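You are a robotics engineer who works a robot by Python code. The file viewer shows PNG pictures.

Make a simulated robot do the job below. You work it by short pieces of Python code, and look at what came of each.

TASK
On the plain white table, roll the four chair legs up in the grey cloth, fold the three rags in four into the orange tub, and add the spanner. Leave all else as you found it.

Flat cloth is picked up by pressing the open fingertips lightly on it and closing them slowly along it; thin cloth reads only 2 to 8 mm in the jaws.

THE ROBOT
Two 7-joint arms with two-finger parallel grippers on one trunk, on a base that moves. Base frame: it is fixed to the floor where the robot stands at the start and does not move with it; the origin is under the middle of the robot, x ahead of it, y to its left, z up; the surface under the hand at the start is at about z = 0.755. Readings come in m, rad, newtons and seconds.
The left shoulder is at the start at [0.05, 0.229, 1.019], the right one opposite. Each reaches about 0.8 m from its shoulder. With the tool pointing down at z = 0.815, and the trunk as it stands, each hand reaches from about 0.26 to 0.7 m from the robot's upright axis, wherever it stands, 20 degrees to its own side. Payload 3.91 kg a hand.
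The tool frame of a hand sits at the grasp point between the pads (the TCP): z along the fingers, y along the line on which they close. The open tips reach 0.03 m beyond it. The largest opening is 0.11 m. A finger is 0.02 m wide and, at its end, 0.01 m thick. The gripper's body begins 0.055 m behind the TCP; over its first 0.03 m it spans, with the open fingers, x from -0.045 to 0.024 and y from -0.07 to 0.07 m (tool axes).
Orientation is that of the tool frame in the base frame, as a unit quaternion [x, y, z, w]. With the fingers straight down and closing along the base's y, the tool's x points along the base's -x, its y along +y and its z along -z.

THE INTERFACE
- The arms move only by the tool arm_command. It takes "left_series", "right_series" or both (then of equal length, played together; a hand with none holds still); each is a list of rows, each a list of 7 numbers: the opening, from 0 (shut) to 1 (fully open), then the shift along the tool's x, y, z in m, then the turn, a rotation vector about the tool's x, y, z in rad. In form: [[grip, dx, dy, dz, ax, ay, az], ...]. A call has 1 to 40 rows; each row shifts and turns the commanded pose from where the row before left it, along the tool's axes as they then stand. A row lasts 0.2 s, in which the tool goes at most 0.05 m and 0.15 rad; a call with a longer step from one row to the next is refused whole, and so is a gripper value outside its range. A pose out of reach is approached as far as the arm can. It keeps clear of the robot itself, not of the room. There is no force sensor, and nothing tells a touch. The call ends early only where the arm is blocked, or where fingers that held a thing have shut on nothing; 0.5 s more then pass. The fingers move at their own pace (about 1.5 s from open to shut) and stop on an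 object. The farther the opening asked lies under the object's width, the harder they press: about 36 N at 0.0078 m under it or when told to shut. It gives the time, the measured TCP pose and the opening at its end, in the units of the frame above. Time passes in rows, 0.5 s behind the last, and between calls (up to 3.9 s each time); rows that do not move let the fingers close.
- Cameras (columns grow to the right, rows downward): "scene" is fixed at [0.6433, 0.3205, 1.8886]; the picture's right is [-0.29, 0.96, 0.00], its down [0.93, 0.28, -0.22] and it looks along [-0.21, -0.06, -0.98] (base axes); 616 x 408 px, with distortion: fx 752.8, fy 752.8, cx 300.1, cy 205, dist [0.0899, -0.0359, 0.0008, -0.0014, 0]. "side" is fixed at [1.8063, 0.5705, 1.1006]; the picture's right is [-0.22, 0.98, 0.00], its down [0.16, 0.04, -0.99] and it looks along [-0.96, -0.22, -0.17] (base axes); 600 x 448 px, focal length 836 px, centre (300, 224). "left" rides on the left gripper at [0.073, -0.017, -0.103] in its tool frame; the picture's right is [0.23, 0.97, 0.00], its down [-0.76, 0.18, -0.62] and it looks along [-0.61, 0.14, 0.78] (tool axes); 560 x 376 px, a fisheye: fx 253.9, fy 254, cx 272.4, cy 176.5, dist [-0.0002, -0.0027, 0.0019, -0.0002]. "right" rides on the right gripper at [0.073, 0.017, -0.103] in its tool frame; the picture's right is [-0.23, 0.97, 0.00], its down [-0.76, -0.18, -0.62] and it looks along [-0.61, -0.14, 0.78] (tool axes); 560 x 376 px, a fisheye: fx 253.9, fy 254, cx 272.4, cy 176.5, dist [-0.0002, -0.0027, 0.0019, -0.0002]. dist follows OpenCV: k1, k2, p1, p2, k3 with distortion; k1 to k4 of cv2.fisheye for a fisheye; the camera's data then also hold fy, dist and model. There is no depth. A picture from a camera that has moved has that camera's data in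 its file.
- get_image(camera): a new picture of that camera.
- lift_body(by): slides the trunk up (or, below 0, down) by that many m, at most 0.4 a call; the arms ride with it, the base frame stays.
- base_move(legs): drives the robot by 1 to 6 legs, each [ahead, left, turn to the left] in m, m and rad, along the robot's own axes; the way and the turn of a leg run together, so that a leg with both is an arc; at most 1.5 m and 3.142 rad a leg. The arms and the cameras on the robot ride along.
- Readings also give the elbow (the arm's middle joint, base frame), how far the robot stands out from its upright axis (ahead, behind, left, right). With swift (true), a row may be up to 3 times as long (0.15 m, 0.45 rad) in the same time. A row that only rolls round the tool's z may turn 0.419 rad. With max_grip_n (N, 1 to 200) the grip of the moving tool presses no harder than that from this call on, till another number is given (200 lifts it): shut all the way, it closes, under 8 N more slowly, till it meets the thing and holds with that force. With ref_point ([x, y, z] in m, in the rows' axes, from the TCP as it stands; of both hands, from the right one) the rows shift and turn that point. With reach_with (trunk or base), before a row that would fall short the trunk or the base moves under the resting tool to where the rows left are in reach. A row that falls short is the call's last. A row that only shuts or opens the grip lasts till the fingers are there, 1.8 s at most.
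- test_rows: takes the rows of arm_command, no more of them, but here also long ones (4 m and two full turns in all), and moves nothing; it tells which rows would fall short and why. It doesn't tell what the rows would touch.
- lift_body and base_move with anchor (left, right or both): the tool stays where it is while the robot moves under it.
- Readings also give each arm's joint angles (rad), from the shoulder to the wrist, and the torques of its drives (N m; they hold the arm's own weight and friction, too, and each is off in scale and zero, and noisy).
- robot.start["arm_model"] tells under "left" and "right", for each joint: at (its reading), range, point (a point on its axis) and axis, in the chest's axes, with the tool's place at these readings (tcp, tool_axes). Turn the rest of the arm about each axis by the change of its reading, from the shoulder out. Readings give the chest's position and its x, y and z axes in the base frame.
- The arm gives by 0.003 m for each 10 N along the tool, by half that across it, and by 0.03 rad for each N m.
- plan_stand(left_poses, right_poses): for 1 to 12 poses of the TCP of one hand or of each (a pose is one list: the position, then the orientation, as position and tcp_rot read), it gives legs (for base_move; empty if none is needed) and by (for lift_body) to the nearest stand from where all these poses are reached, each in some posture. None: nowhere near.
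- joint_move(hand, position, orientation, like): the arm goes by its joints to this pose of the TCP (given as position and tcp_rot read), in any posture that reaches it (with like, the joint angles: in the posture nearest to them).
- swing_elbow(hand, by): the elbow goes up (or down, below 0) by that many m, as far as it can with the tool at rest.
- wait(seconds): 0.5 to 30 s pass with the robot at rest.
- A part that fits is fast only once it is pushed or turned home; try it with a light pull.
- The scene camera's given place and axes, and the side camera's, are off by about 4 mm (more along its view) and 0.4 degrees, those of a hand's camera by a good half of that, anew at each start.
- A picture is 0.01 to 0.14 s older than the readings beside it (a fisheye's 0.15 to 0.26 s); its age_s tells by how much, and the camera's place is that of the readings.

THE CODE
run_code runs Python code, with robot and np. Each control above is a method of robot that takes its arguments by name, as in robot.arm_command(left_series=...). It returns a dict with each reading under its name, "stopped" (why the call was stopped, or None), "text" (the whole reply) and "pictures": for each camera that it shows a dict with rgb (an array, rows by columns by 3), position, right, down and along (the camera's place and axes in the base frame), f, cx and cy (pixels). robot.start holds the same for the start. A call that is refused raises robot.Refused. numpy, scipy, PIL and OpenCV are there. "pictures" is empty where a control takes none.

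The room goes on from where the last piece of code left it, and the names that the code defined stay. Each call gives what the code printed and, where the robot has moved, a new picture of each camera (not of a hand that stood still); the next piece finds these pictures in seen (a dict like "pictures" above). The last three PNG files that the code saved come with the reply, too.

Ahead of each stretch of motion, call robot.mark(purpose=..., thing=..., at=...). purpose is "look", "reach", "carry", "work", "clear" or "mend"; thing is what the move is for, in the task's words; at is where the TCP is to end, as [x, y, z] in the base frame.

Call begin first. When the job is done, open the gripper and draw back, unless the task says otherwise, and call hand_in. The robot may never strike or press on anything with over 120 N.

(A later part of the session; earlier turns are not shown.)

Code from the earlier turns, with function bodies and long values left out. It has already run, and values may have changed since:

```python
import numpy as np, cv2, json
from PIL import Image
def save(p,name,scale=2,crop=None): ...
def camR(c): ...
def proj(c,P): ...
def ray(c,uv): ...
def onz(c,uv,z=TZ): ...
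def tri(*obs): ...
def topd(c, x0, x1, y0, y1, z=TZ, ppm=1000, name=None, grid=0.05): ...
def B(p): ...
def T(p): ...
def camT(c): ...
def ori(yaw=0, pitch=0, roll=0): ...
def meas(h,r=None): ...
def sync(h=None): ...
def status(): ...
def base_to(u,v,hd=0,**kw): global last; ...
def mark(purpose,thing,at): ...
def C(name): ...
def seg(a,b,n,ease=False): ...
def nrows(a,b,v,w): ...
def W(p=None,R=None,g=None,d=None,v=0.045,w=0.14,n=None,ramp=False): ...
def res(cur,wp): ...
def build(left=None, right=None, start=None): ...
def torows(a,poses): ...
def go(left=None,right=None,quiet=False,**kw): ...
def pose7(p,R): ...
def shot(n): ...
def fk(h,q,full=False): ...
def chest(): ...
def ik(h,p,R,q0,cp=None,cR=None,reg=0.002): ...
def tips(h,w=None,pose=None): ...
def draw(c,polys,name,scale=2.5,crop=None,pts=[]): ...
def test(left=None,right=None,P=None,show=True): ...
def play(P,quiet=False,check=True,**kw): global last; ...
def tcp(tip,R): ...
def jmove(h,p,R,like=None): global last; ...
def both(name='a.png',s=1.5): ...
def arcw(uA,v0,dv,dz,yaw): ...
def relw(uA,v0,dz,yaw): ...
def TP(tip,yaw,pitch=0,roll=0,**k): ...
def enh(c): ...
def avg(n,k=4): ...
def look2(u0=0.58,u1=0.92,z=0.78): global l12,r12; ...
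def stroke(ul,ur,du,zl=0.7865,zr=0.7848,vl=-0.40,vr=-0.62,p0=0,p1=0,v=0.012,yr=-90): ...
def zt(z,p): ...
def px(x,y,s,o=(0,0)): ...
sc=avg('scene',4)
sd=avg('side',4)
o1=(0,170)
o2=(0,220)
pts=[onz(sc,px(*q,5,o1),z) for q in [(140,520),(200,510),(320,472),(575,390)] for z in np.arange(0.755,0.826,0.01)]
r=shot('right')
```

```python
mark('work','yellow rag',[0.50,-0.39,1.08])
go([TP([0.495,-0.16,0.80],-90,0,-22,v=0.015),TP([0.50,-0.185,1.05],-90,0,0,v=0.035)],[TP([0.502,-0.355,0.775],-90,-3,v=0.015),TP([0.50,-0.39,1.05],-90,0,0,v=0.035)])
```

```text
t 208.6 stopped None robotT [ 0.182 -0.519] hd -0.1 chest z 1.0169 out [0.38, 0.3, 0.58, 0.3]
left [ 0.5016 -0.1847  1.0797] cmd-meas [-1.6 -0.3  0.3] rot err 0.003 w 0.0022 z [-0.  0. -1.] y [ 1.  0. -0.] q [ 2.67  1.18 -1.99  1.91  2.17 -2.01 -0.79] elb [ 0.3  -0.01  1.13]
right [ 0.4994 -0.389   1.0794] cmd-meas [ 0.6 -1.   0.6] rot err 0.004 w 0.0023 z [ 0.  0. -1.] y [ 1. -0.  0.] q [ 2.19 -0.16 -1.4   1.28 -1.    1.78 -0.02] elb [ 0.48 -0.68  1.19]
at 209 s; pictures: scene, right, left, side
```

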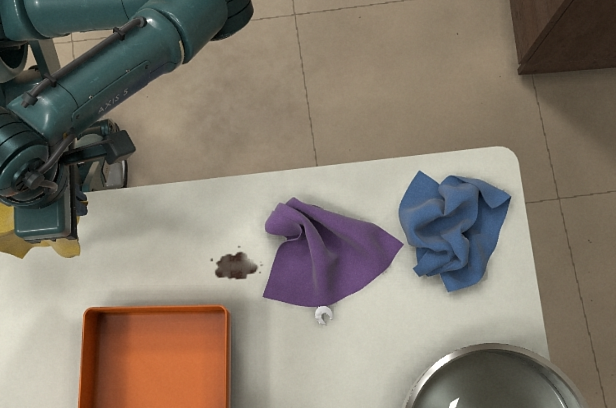

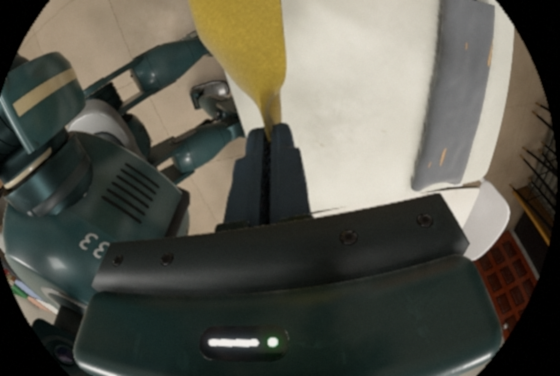

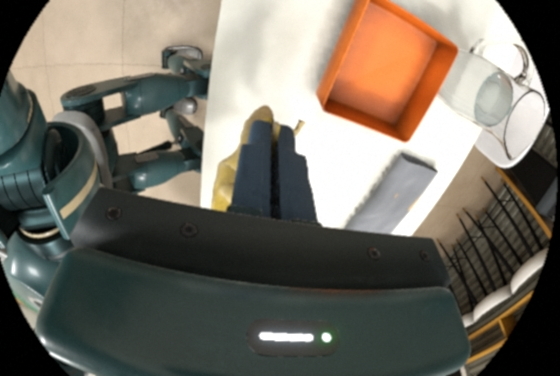

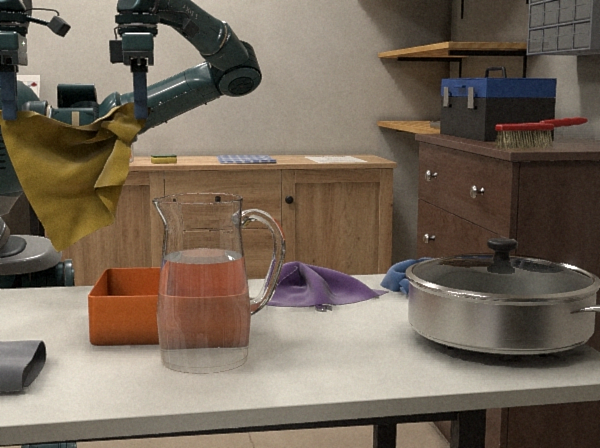

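```python
sd=avg('side',4); save(enh(sd),'a.png',5,(0,80,200,300))
l,r=both('b.png',1.6)
save(avg('scene',3),'c.png',5,(0,170,200,330))
```

```text
at 210 s; pictures: a.png, b.png, c.png
```

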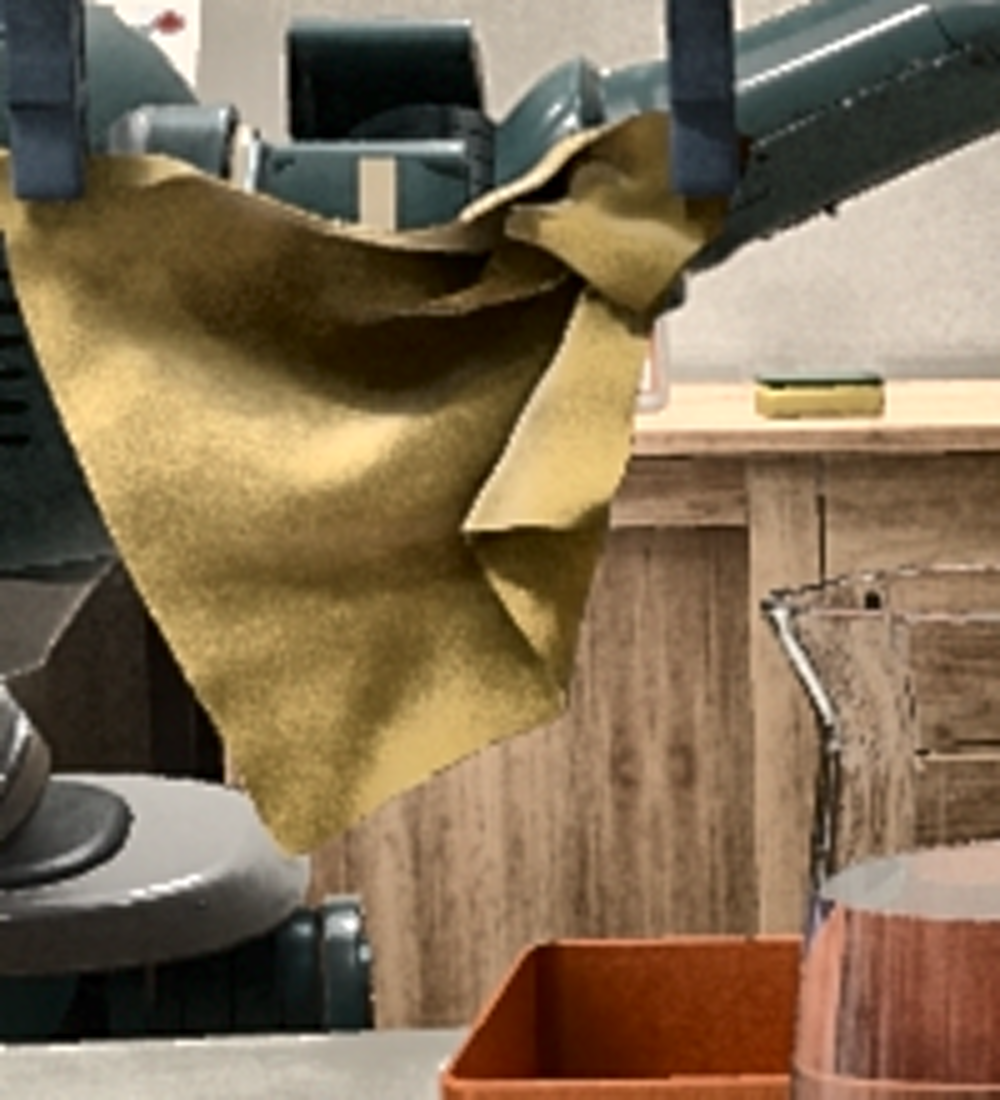

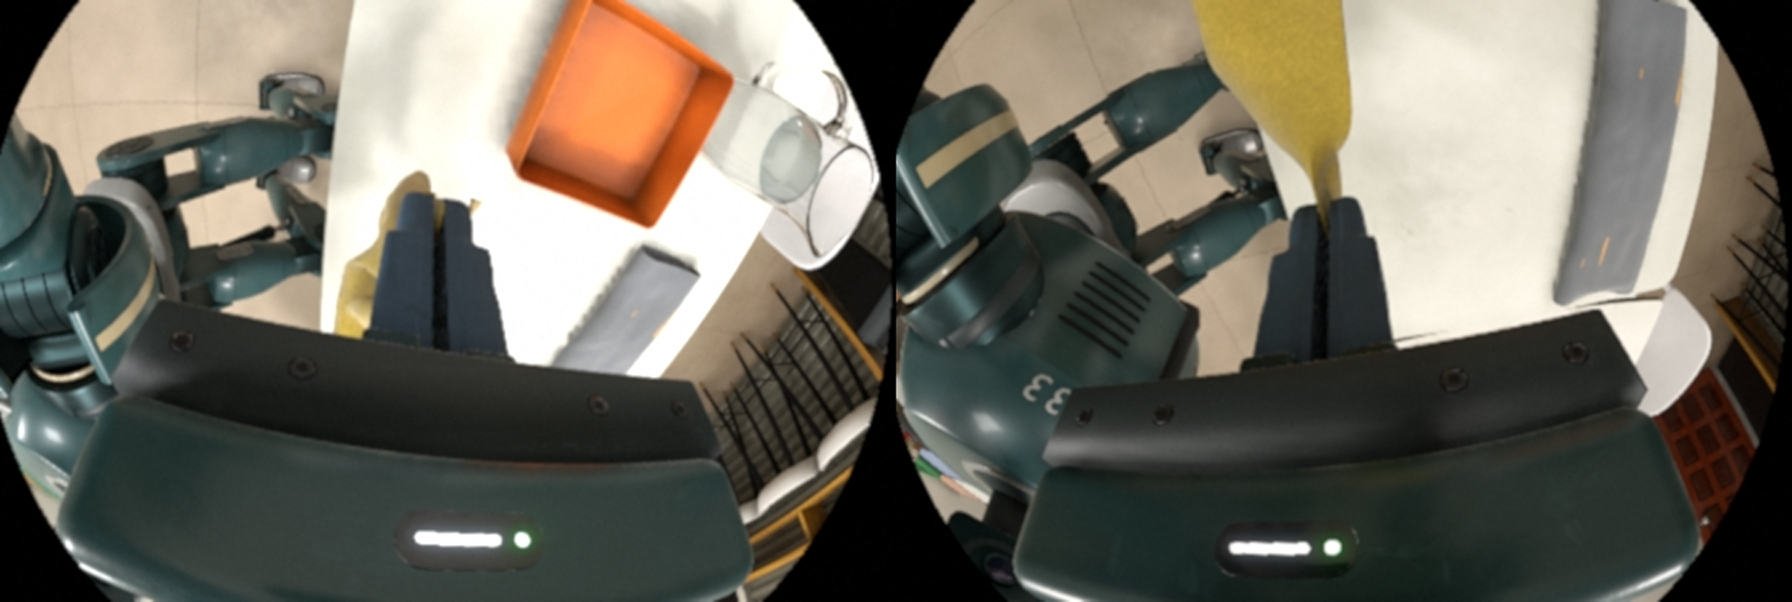

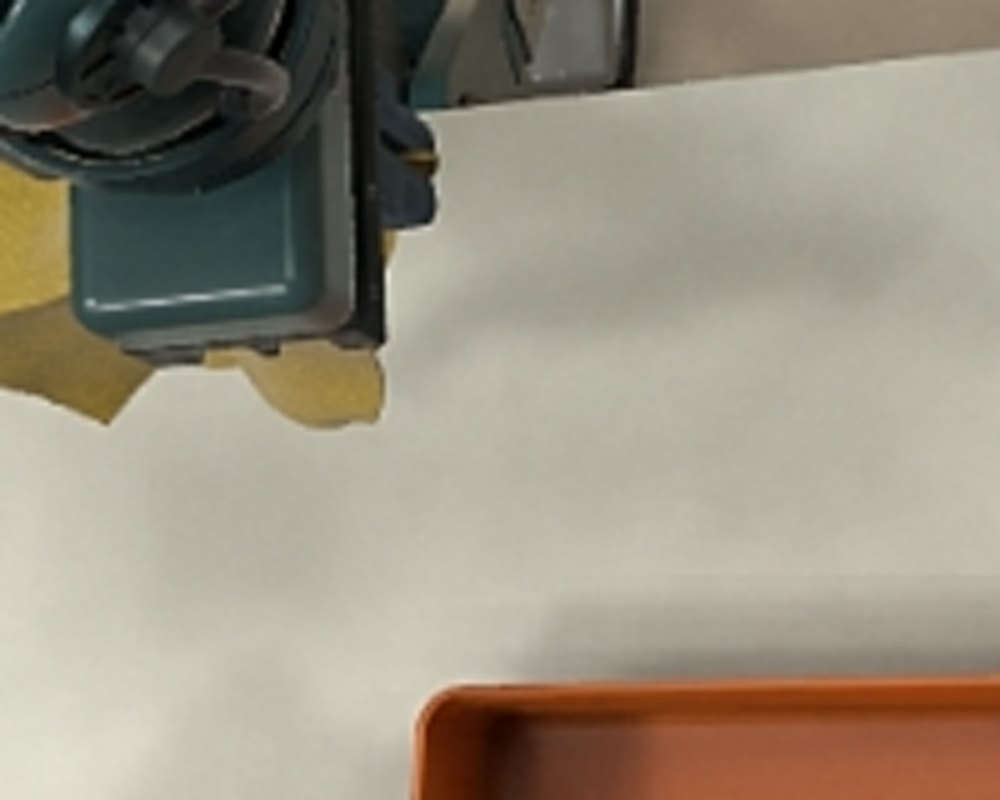

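```python
mark('work','yellow rag',[0.47,-0.39,0.80])
base_to(0.11,-0.505)
status()
wl=[TP([0.70,-0.385,0.99],-90,0,v=0.045),TP([0.685,-0.385,0.955],-90,0,v=0.025),TP([0.57,-0.385,0.85],-90,6,v=0.03),TP([0.47,-0.385,0.772],-90,12,v=0.025)]
wr=[TP([0.70,-0.61,0.99],-90,0,v=0.045),TP([0.685,-0.61,0.955],-90,0,v=0.025),TP([0.57,-0.61,0.85],-90,6,v=0.03),TP([0.47,-0.61,0.772],-90,12,v=0.025)]
go(wl,wr)
l,r=both('b.png',1.6)
def top2(u0=0.40,u1=0.80,z=0.758,name='a.png',ppm=2200,vl=(-0.56,-0.24),vr=(-0.78,-0.42)):
    global l,r
    l,r=avg('left',2),avg('right',2)
    a=topd(l,u0,u1,*vl,z=z,ppm=ppm,grid=0.02); b=topd(r,u0,u1,*vr,z=z,ppm=ppm,grid=0.02)
    Image.fromarray(np.hstack([a,b])).save(name)
top2()
save(avg('side',3),'c.png',7,(0,220,140,350))
```

```text
t 210.8 stopped None robotT [ 0.114 -0.504] hd -0.1 chest z 1.0167 out [0.38, 0.3, 0.58, 0.3]
left [ 0.4304 -0.1708  1.0797] cmd-meas [0. 0. 0.] rot err 0.000 w 0.0022 z [ 0.  0. -1.] y [1. 0. 0.] q [ 2.67  1.19 -1.99  1.92  2.17 -2.01 -0.79] elb [0.23 0.01 1.13]
right [ 0.4282 -0.3749  1.0792] cmd-meas [0. 0. 0.] rot err 0.000 w 0.0023 z [ 0.  0. -1.] y [ 1. -0.  0.] q [ 2.19 -0.16 -1.4   1.28 -1.    1.78 -0.02] elb [ 0.41 -0.67  1.2 ]
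t 216.5 stopped None robotT [ 0.114 -0.504] hd -0.1 chest z 1.0177 out [0.4, 0.3, 0.45, 0.46]
left [ 0.4632 -0.3844  0.8021] cmd-meas [ 0.6 -0.6 -0.8] rot err 0.008 w 0.0022 z [ 0.2  -0.   -0.98] y [0.98 0.01 0.2 ] q [ 2.08  0.56 -2.22  2.3   1.45 -1.04  0.12] elb [ 0.4  -0.12  1.14]
right [ 0.4649 -0.61    0.8016] cmd-meas [-1.1 -0.  -0.3] rot err 0.002 w 0.0023 z [ 0.21  0.   -0.98] y [0.98 0.   0.21] q [ 1.69  0.65 -1.81  2.27 -1.81  1.4   0.08] elb [ 0.42 -0.91  1.04]
at 217 s; pictures: scene, right, left, side, b.png, a.png, c.png
```

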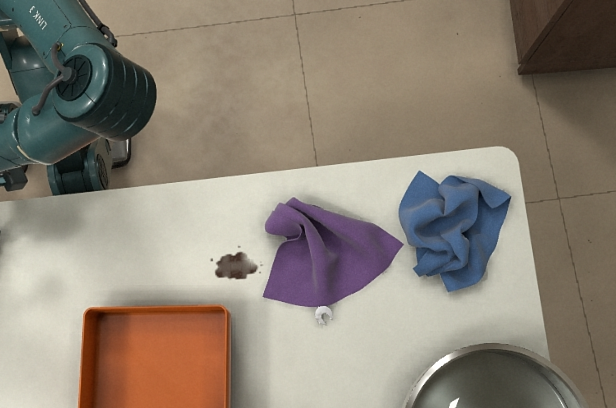

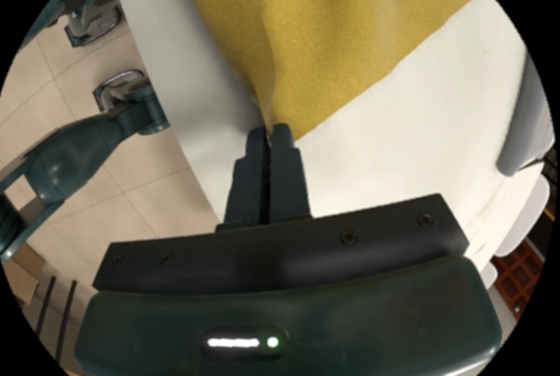

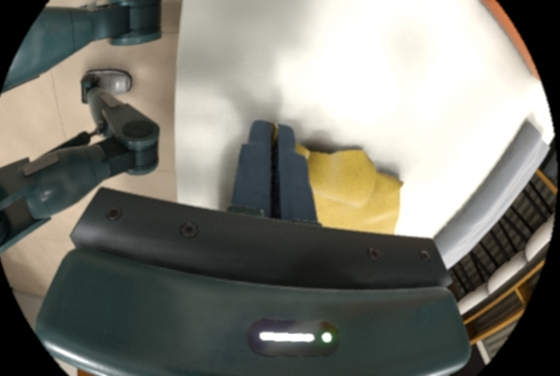

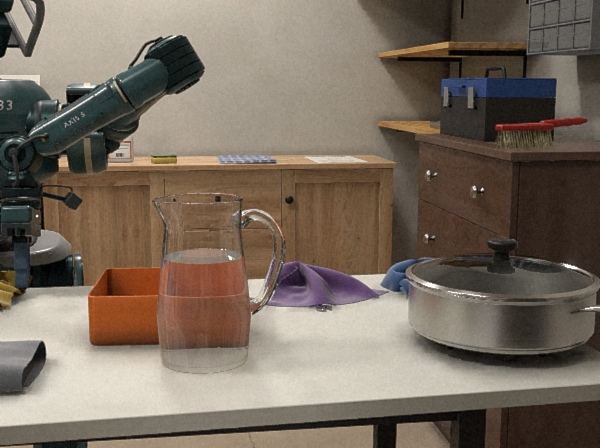

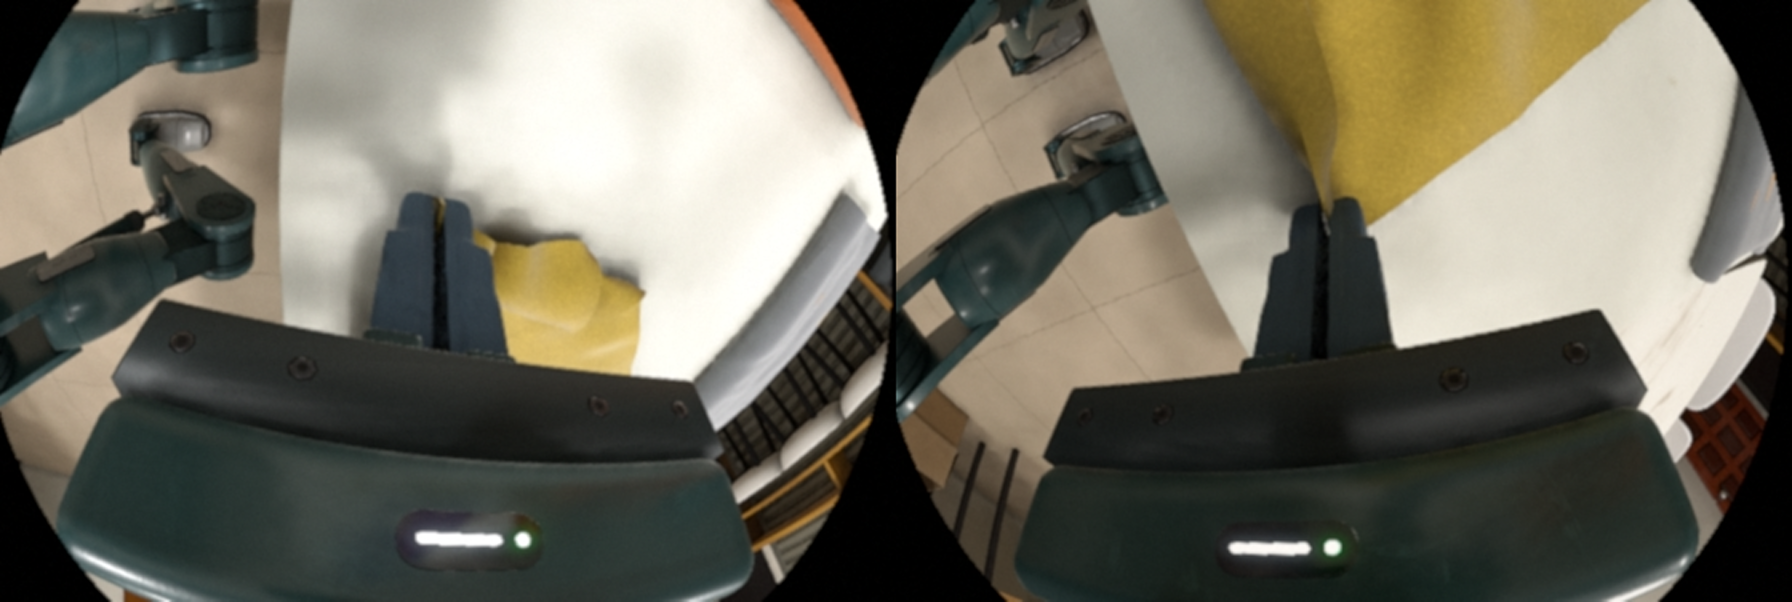

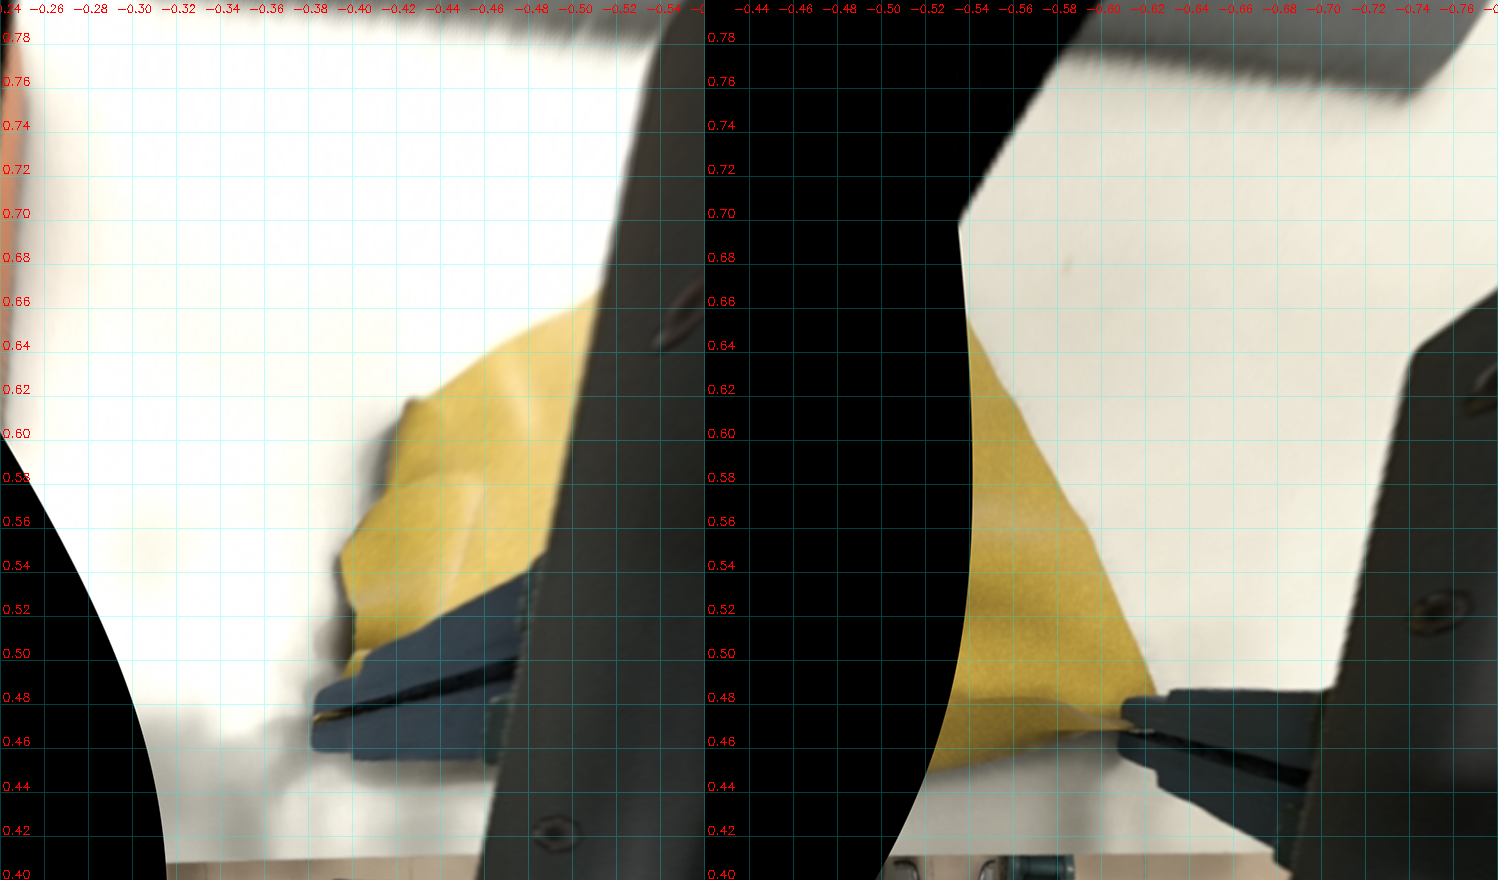

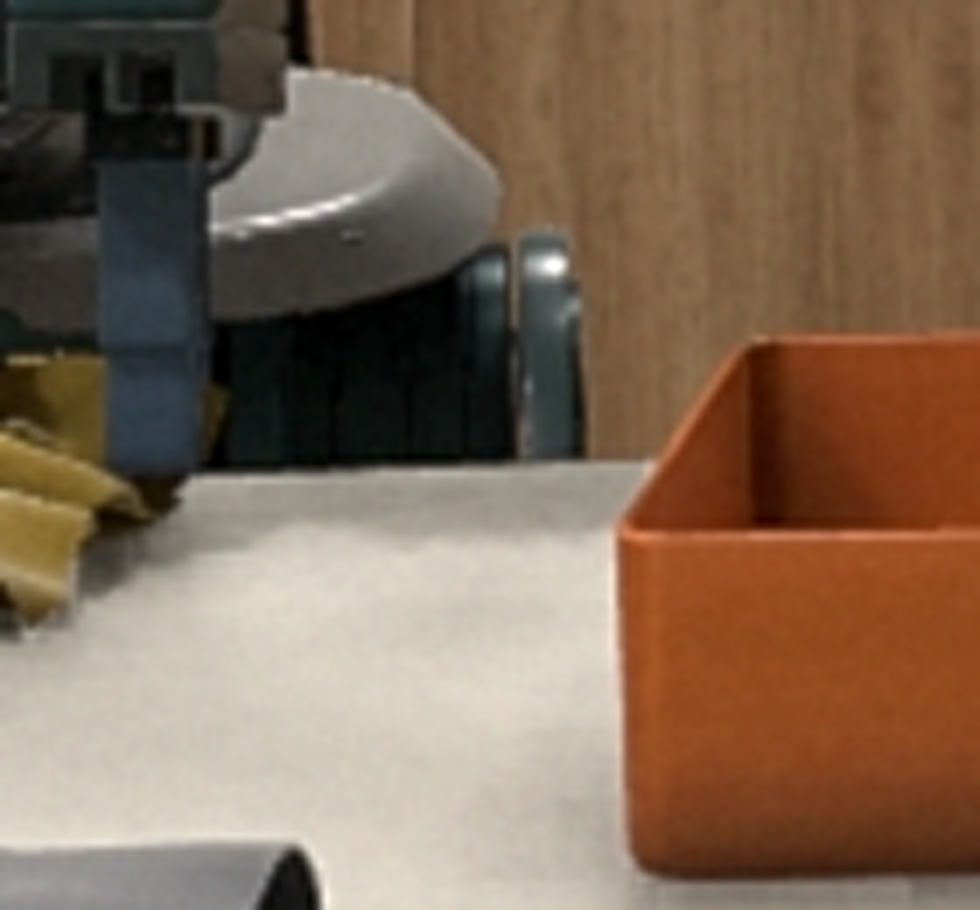

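```python
mark('clear','yellow rag',[0.51,-0.42,0.88])
go([W(g=0.3,n=1)],quiet=True)
l=shot('left'); save(l,'c.png',5,(200,60,440,250))
go([TP([0.47,-0.385,0.80],-90,10,v=0.02),TP([0.51,-0.41,0.85],-90,0,v=0.035)])
l=avg('left',3); save(l,'b.png',5,(170,30,430,250))
top2(vl=(-0.60,-0.28),z=0.765)
save(enh(avg('side',4)),'c.png',10,(0,240,80,330))
```

```text
t 218.8 stopped None robotT [ 0.114 -0.504] hd -0.1 chest z 1.0177 out [0.45, 0.3, 0.43, 0.46]
left [ 0.5095 -0.4097  0.8807] cmd-meas [ 0.5 -0.3 -0.7] rot err 0.003 w 0.0331 z [-0. -0. -1.] y [ 1.  0. -0.] q [ 2.11  0.51 -2.02  1.94  1.96 -1.26 -0.3 ] elb [ 0.4  -0.14  1.15]
right [ 0.4644 -0.6098  0.8018] cmd-meas [-0.6 -0.2 -0.5] rot err 0.004 w 0.0023 z [ 0.21  0.   -0.98] y [0.98 0.   0.21] q [ 1.69  0.65 -1.81  2.27 -1.81  1.4   0.08] elb [ 0.42 -0.91  1.04]
at 219 s; pictures: scene, left, side, b.png, a.png, c.png
```

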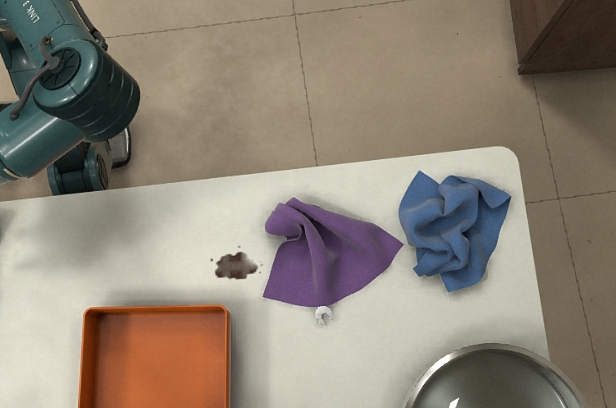

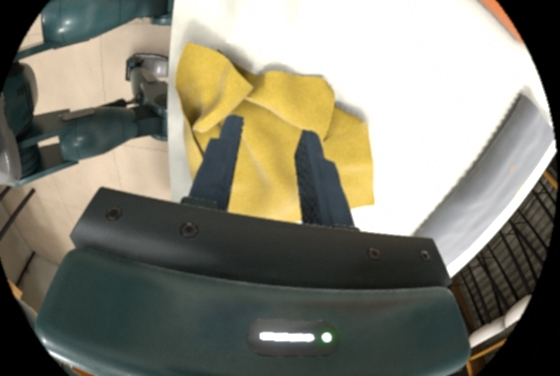

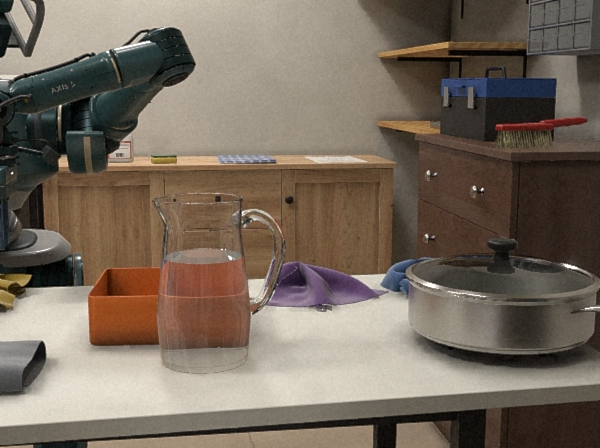

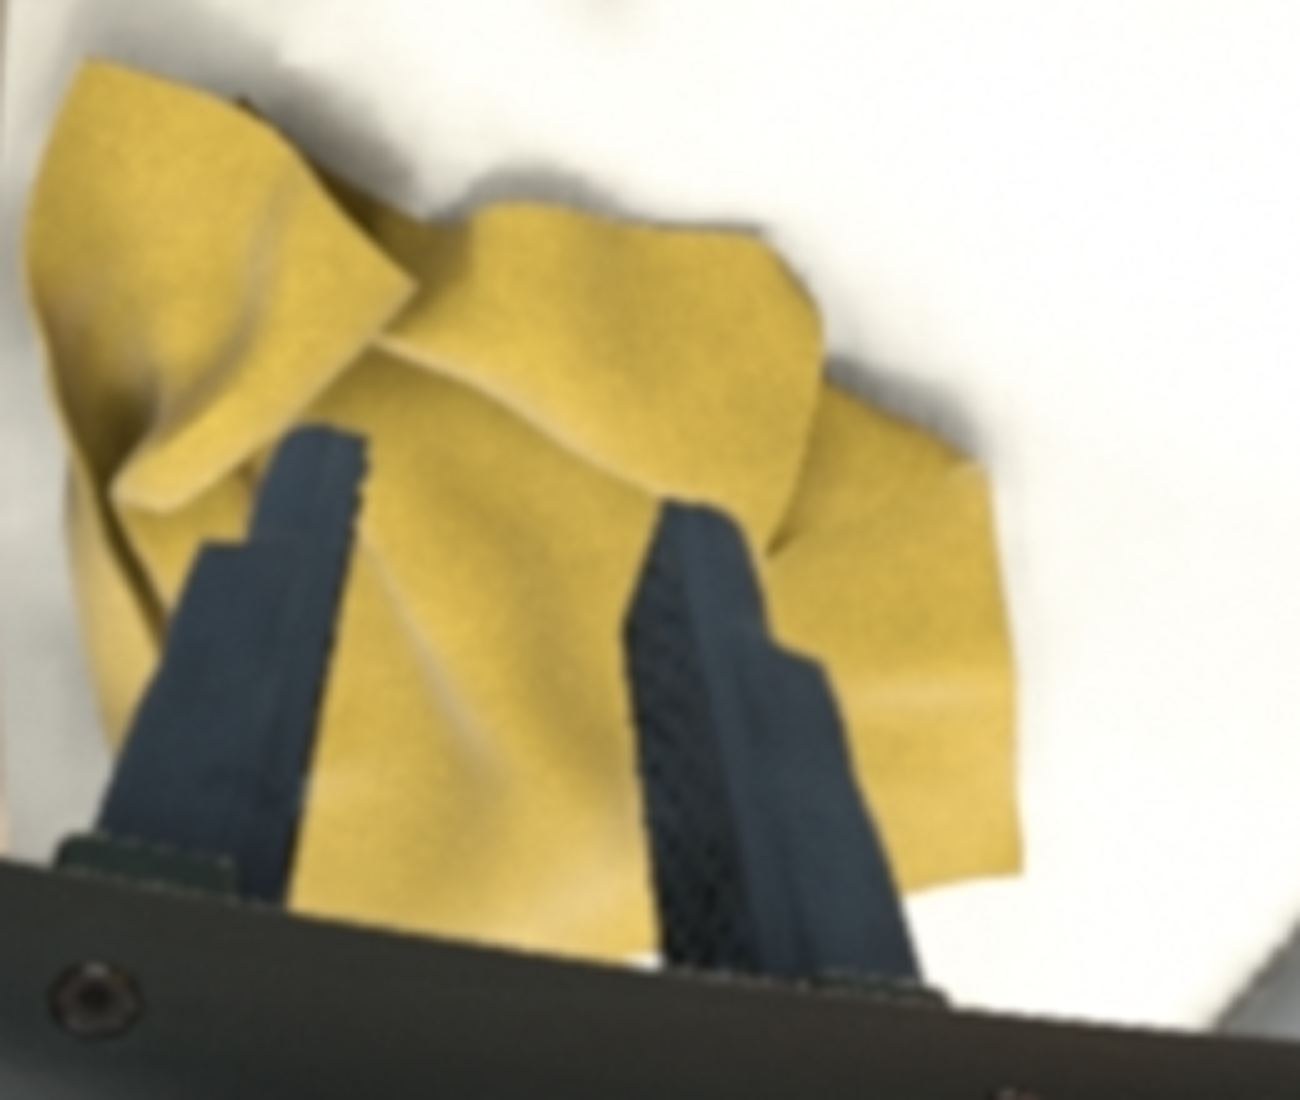

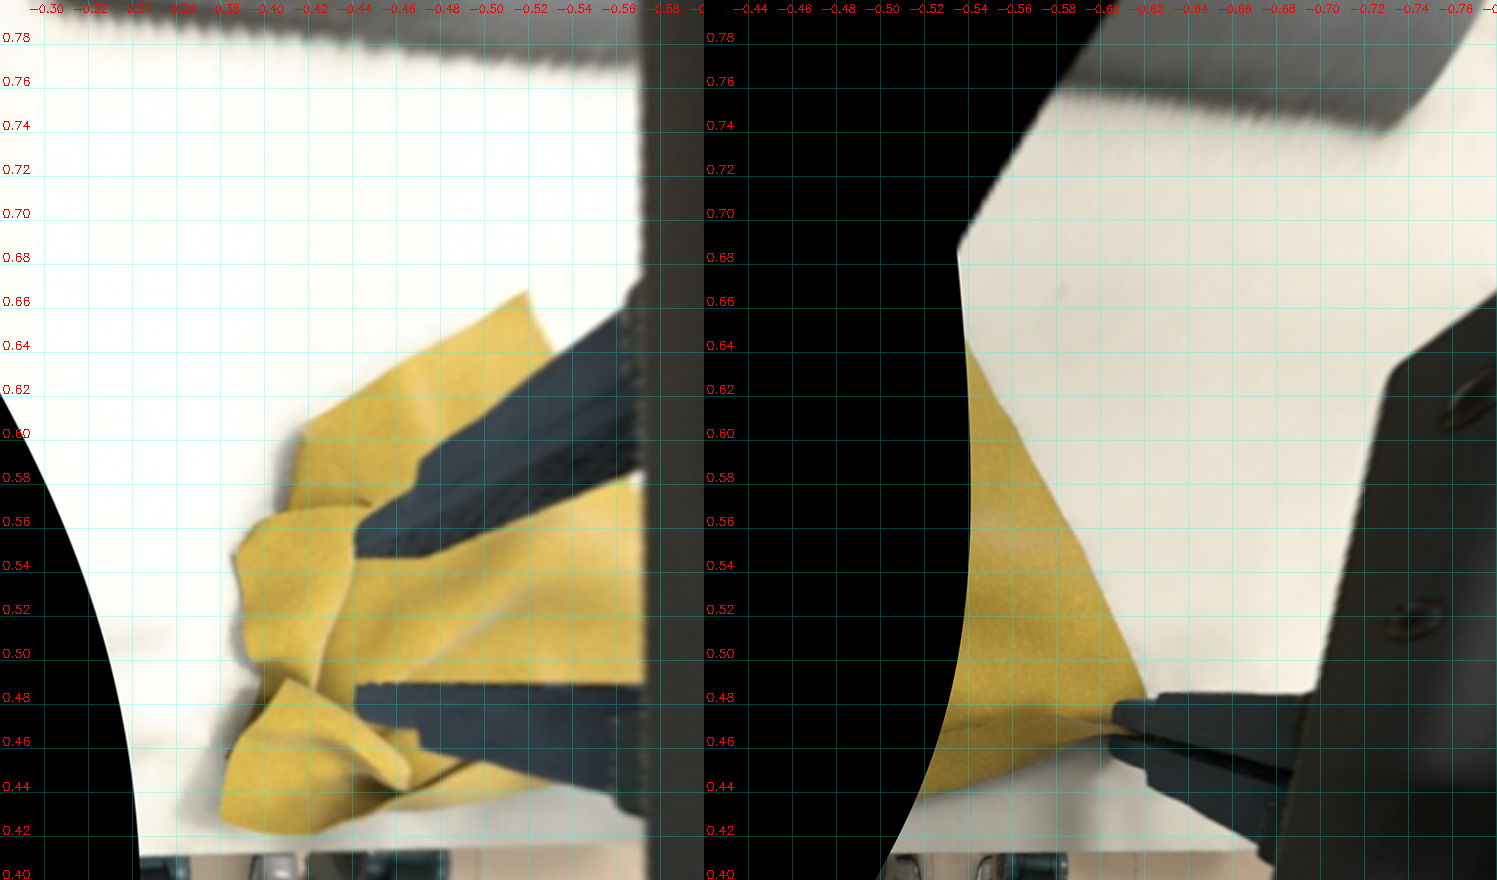

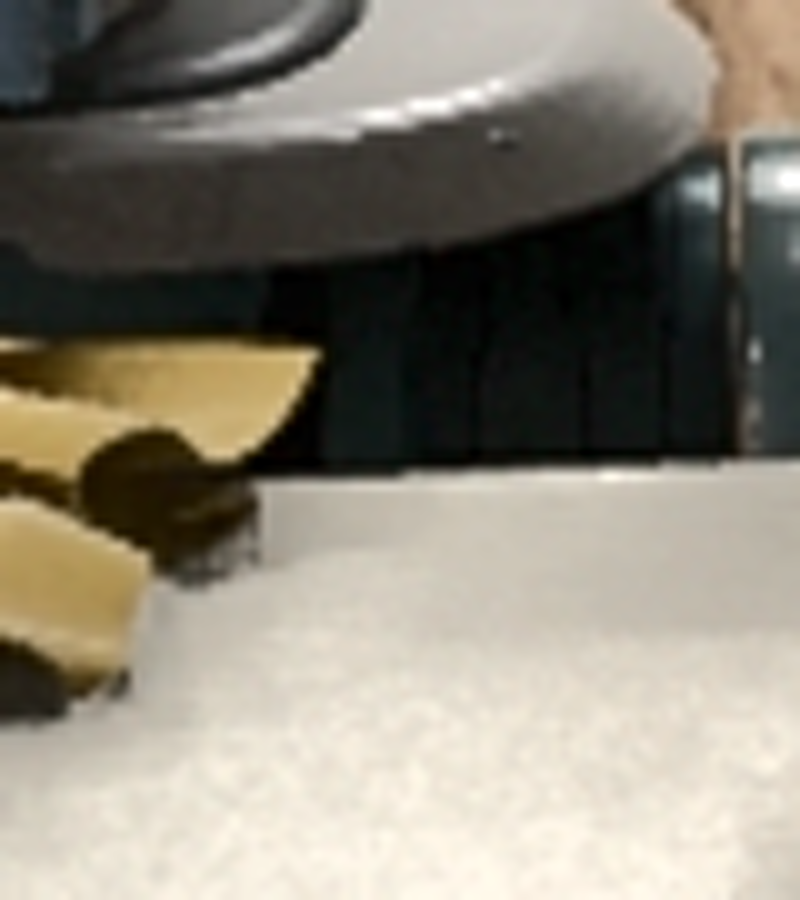

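```python
sd=avg('side',4); ol=(170,30); os_=(0,240)
print('corner',tri((l,px(88,58,5,ol)),(sd,px(323,349,10,os_))))
print('kink',tri((l,px(417,286,5,ol)),(sd,px(75,490,10,os_))))
print('far-left?',tri((l,px(762,233,5,ol)),(sd,px(125,690,10,os_))))
for q in [(200,92),(270,135),(45,160),(28,250)]:
    print(q,[onz(l,px(*q,5,ol),z).round(3).tolist() for z in (0.77,0.78,0.79)])
pts=[onz(l,px(*q,5,ol),z) for q in [(200,92),(270,135),(45,160),(28,250)] for z in np.arange(0.755,0.806,0.01)]
draw(enh(sd),[],'a.png',14,(0,255,60,315),pts=pts)
```

```text
corner (array([ 0.43204955, -0.3785734 ,  0.77806484]), [0.0022892290568892995, 0.0022891738764823913])
kink (array([ 0.49212544, -0.41091494,  0.76923771]), [0.0019800253143617266, 0.001979944053429465])
far-left? (array([ 0.55242033, -0.39327398,  0.75074382]), [0.004130557023765582, 0.004130481262668637])
(200, 92) [[0.45, -0.381, 0.77], [0.452, -0.379, 0.78], [0.454, -0.377, 0.79]]
(270, 135) [[0.463, -0.387, 0.77], [0.464, -0.384, 0.78], [0.465, -0.382, 0.79]]
(45, 160) [[0.424, -0.397, 0.77], [0.427, -0.394, 0.78], [0.43, -0.391, 0.79]]
(28, 250) [[0.422, -0.414, 0.77], [0.425, -0.41, 0.78], [0.429, -0.407, 0.79]]
at 219 s; pictures: a.png
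```

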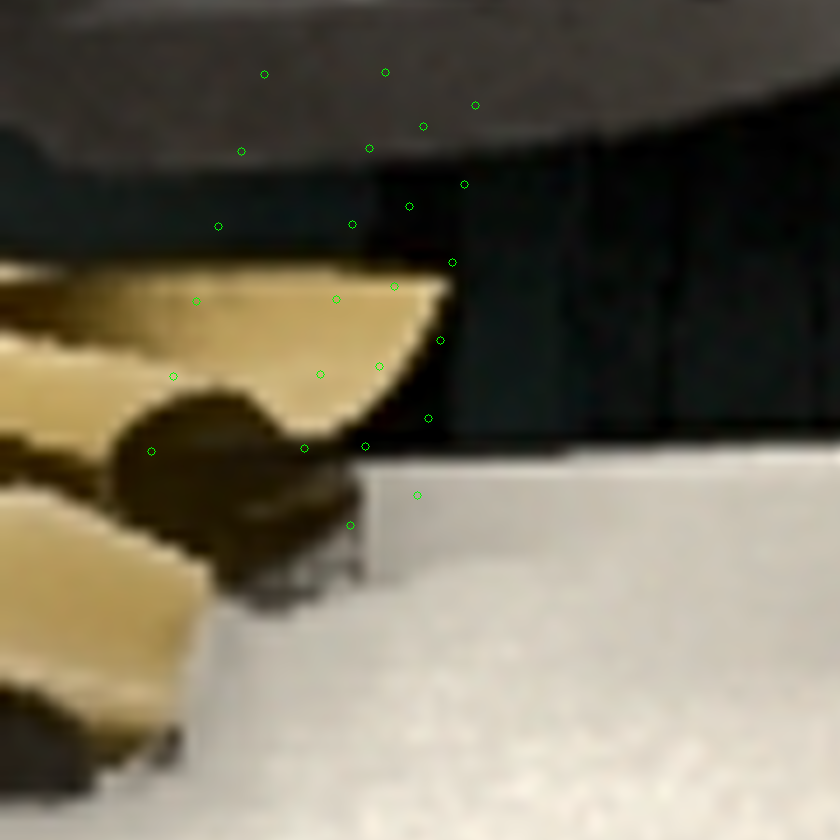

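```python
for p in (20,14,8):
    wl=[TP([0.435,-0.39,0.815],-90,p,g=0.32,v=0.035),TP([0.436,-0.39,0.7705],-90,p,v=0.015)]
    if test(wl): break
print(p)
mark('reach','yellow rag',[0.44,-0.39,0.797])
go(wl,quiet=True)
l=shot('left'); save(l,'a.png',5,(170,30,400,230))
go([TP([0.449,-0.39,0.7685],-90,p,g=0,n=4,ramp=True),W(n=2)])
l=shot('left'); save(l,'b.png',5,(170,30,400,230))
save(enh(avg('side',4)),'c.png',10,(0,240,80,330))
```

```text
6 rows: every row is in reach
20
t 222.0 stopped None robotT [ 0.114 -0.504] hd -0.1 chest z 1.0168 out [0.4, 0.3, 0.42, 0.46]
left [ 0.4385 -0.39    0.7969] cmd-meas [ 0.3  0.  -0.2] rot err 0.003 w 0.002 z [ 0.34  0.   -0.94] y [ 0.94 -0.    0.34] q [ 2.11  0.47 -2.26  2.45  1.2  -1.07  0.44] elb [ 0.41 -0.15  1.15]
right [ 0.4646 -0.6099  0.8017] cmd-meas [-0.8 -0.1 -0.4] rot err 0.004 w 0.0023 z [ 0.21  0.   -0.98] y [0.98 0.   0.21] q [ 1.71  0.65 -1.82  2.27 -1.81  1.38  0.08] elb [ 0.42 -0.9   1.05]
at 222 s; pictures: scene, left, side, a.png, b.png, c.png
```

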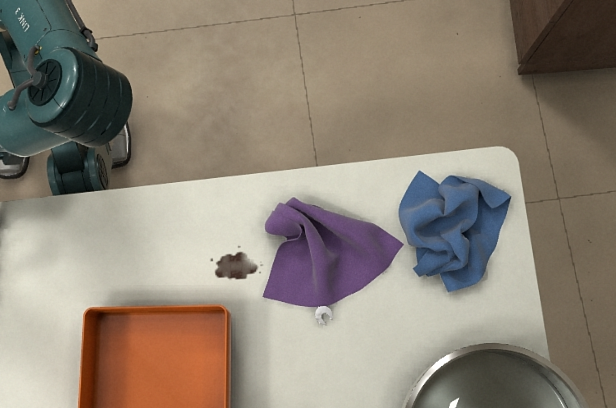

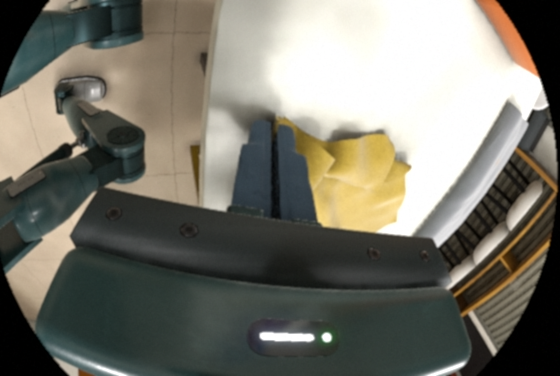

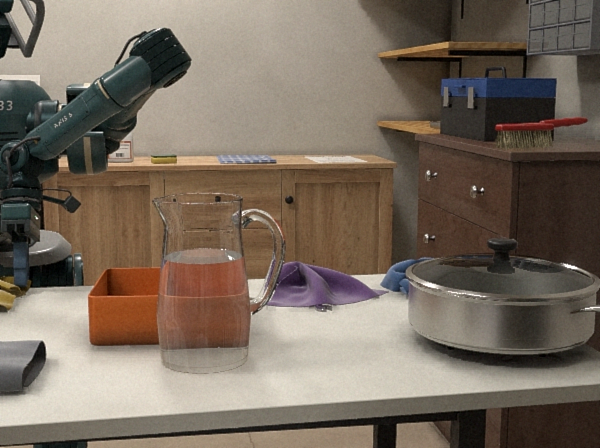

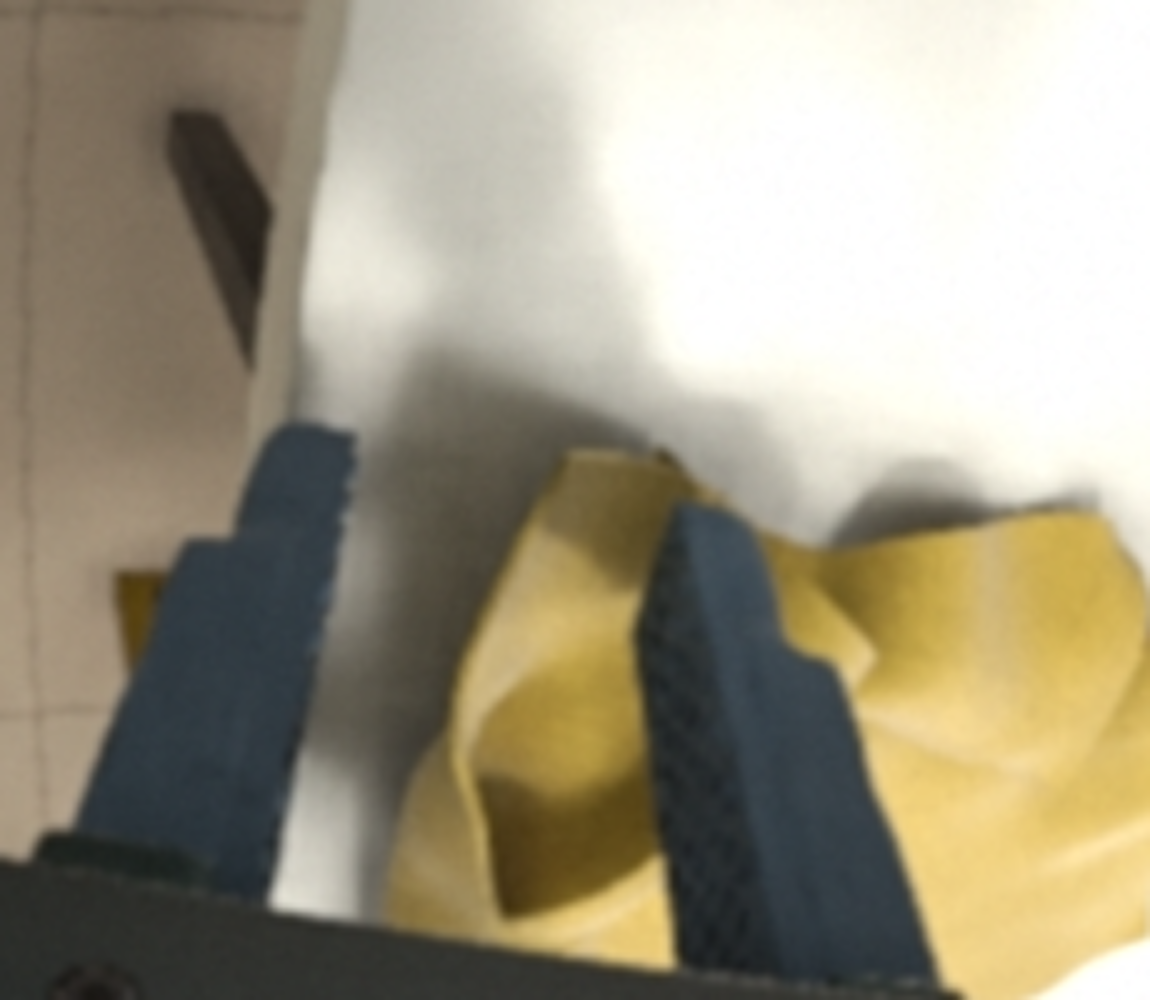

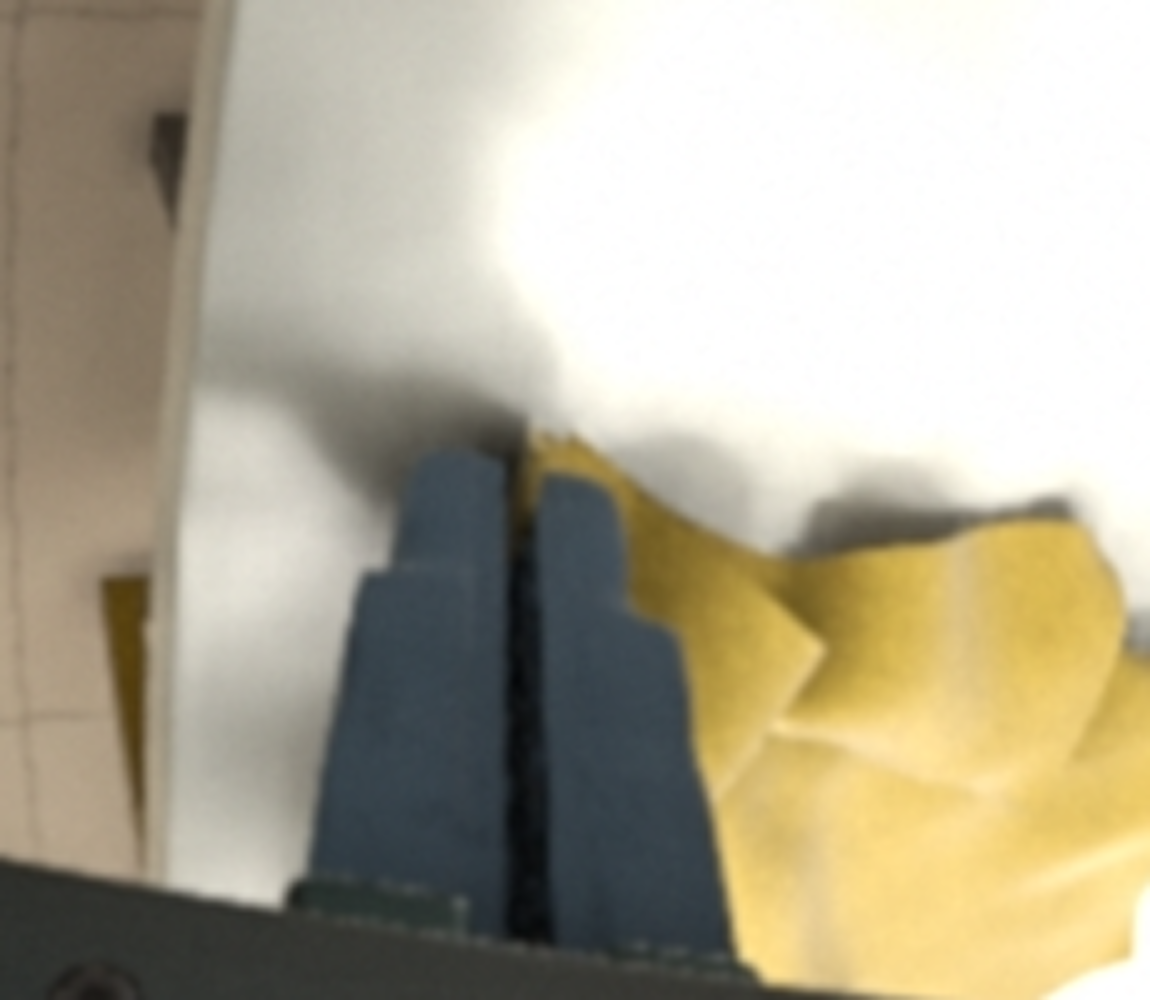

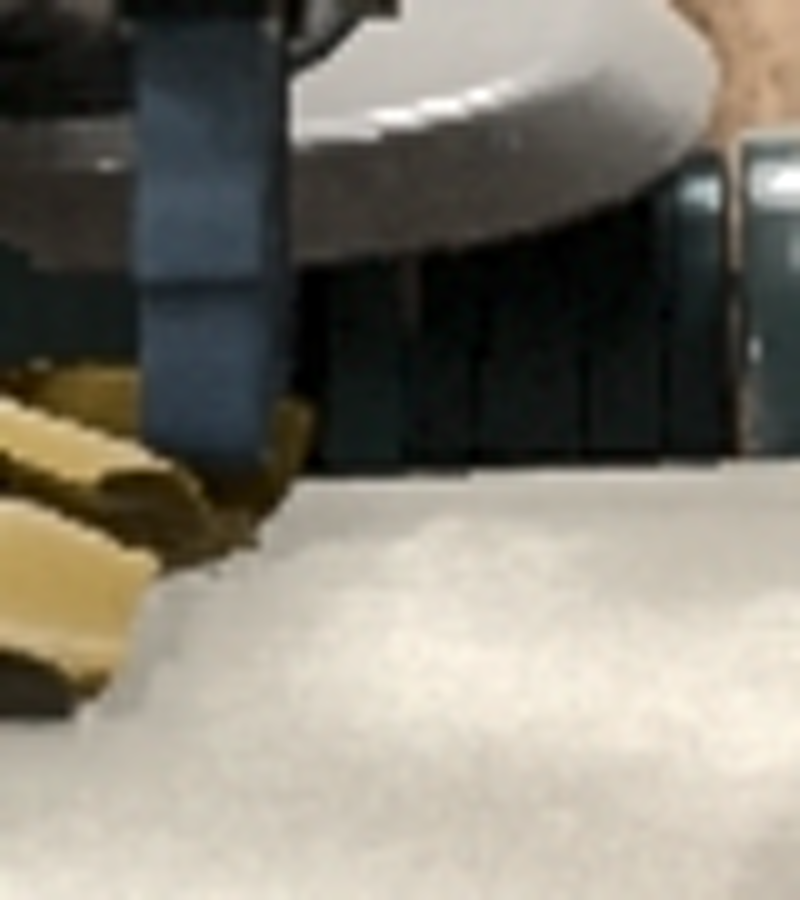

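```python
mark('work','yellow rag',[0.52,-0.28,1.07])
go([TP([0.452,-0.385,0.80],-90,16,v=0.02),TP([0.52,-0.28,1.04],-90,0,v=0.045)],[TP([0.468,-0.61,0.80],-90,10,v=0.02),TP([0.52,-0.508,1.04],-90,0,v=0.045)])
```

```text
t 224.8 stopped None robotT [ 0.114 -0.504] hd -0.1 chest z 1.0166 out [0.47, 0.3, 0.5, 0.33]
left [ 0.5198 -0.2795  1.0698] cmd-meas [ 0.2 -0.5  0.2] rot err 0.003 w 0.002 z [ 0. -0. -1.] y [1. 0. 0.] q [ 2.5   0.77 -2.03  1.7   2.22 -1.73 -0.74] elb [ 0.31 -0.07  1.2 ]
right [ 0.5208 -0.507   1.0702] cmd-meas [-0.8 -1.  -0.2] rot err 0.006 w 0.0023 z [ 0.   -0.01 -1.  ] y [1. 0. 0.] q [ 2.13  0.21 -1.52  1.41 -1.05  1.81 -0.29] elb [ 0.42 -0.78  1.18]
at 225 s; pictures: scene, right, left, side
```

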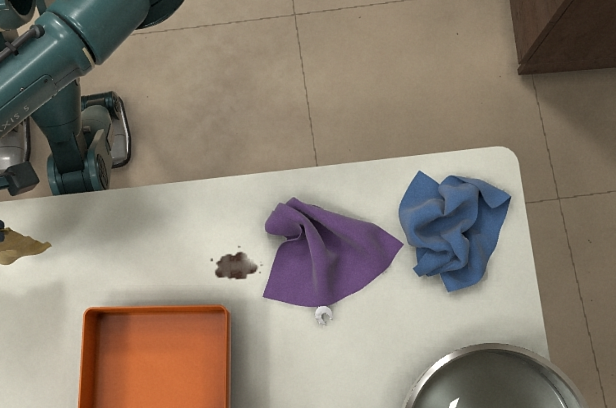

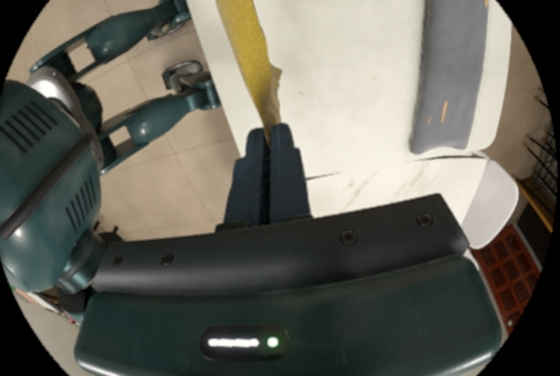

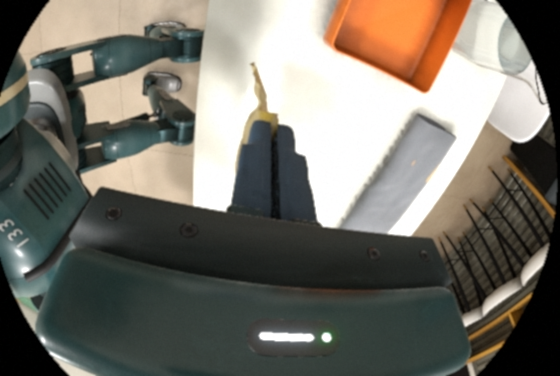

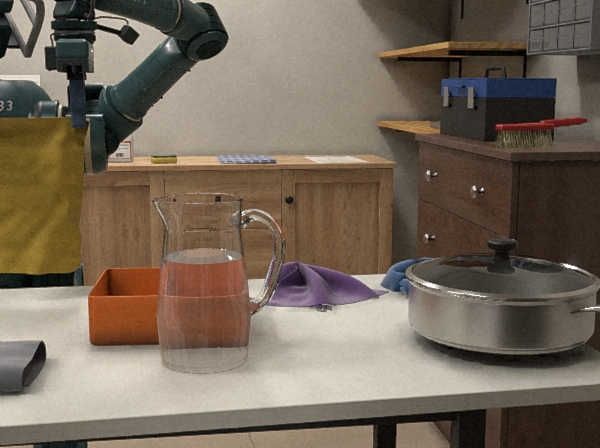

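```python
sd=avg('side',4); save(enh(sd),'a.png',6,(0,90,130,300))
l,r=both('b.png',1.6)
```

```text
at 227 s; pictures: a.png, b.png
```

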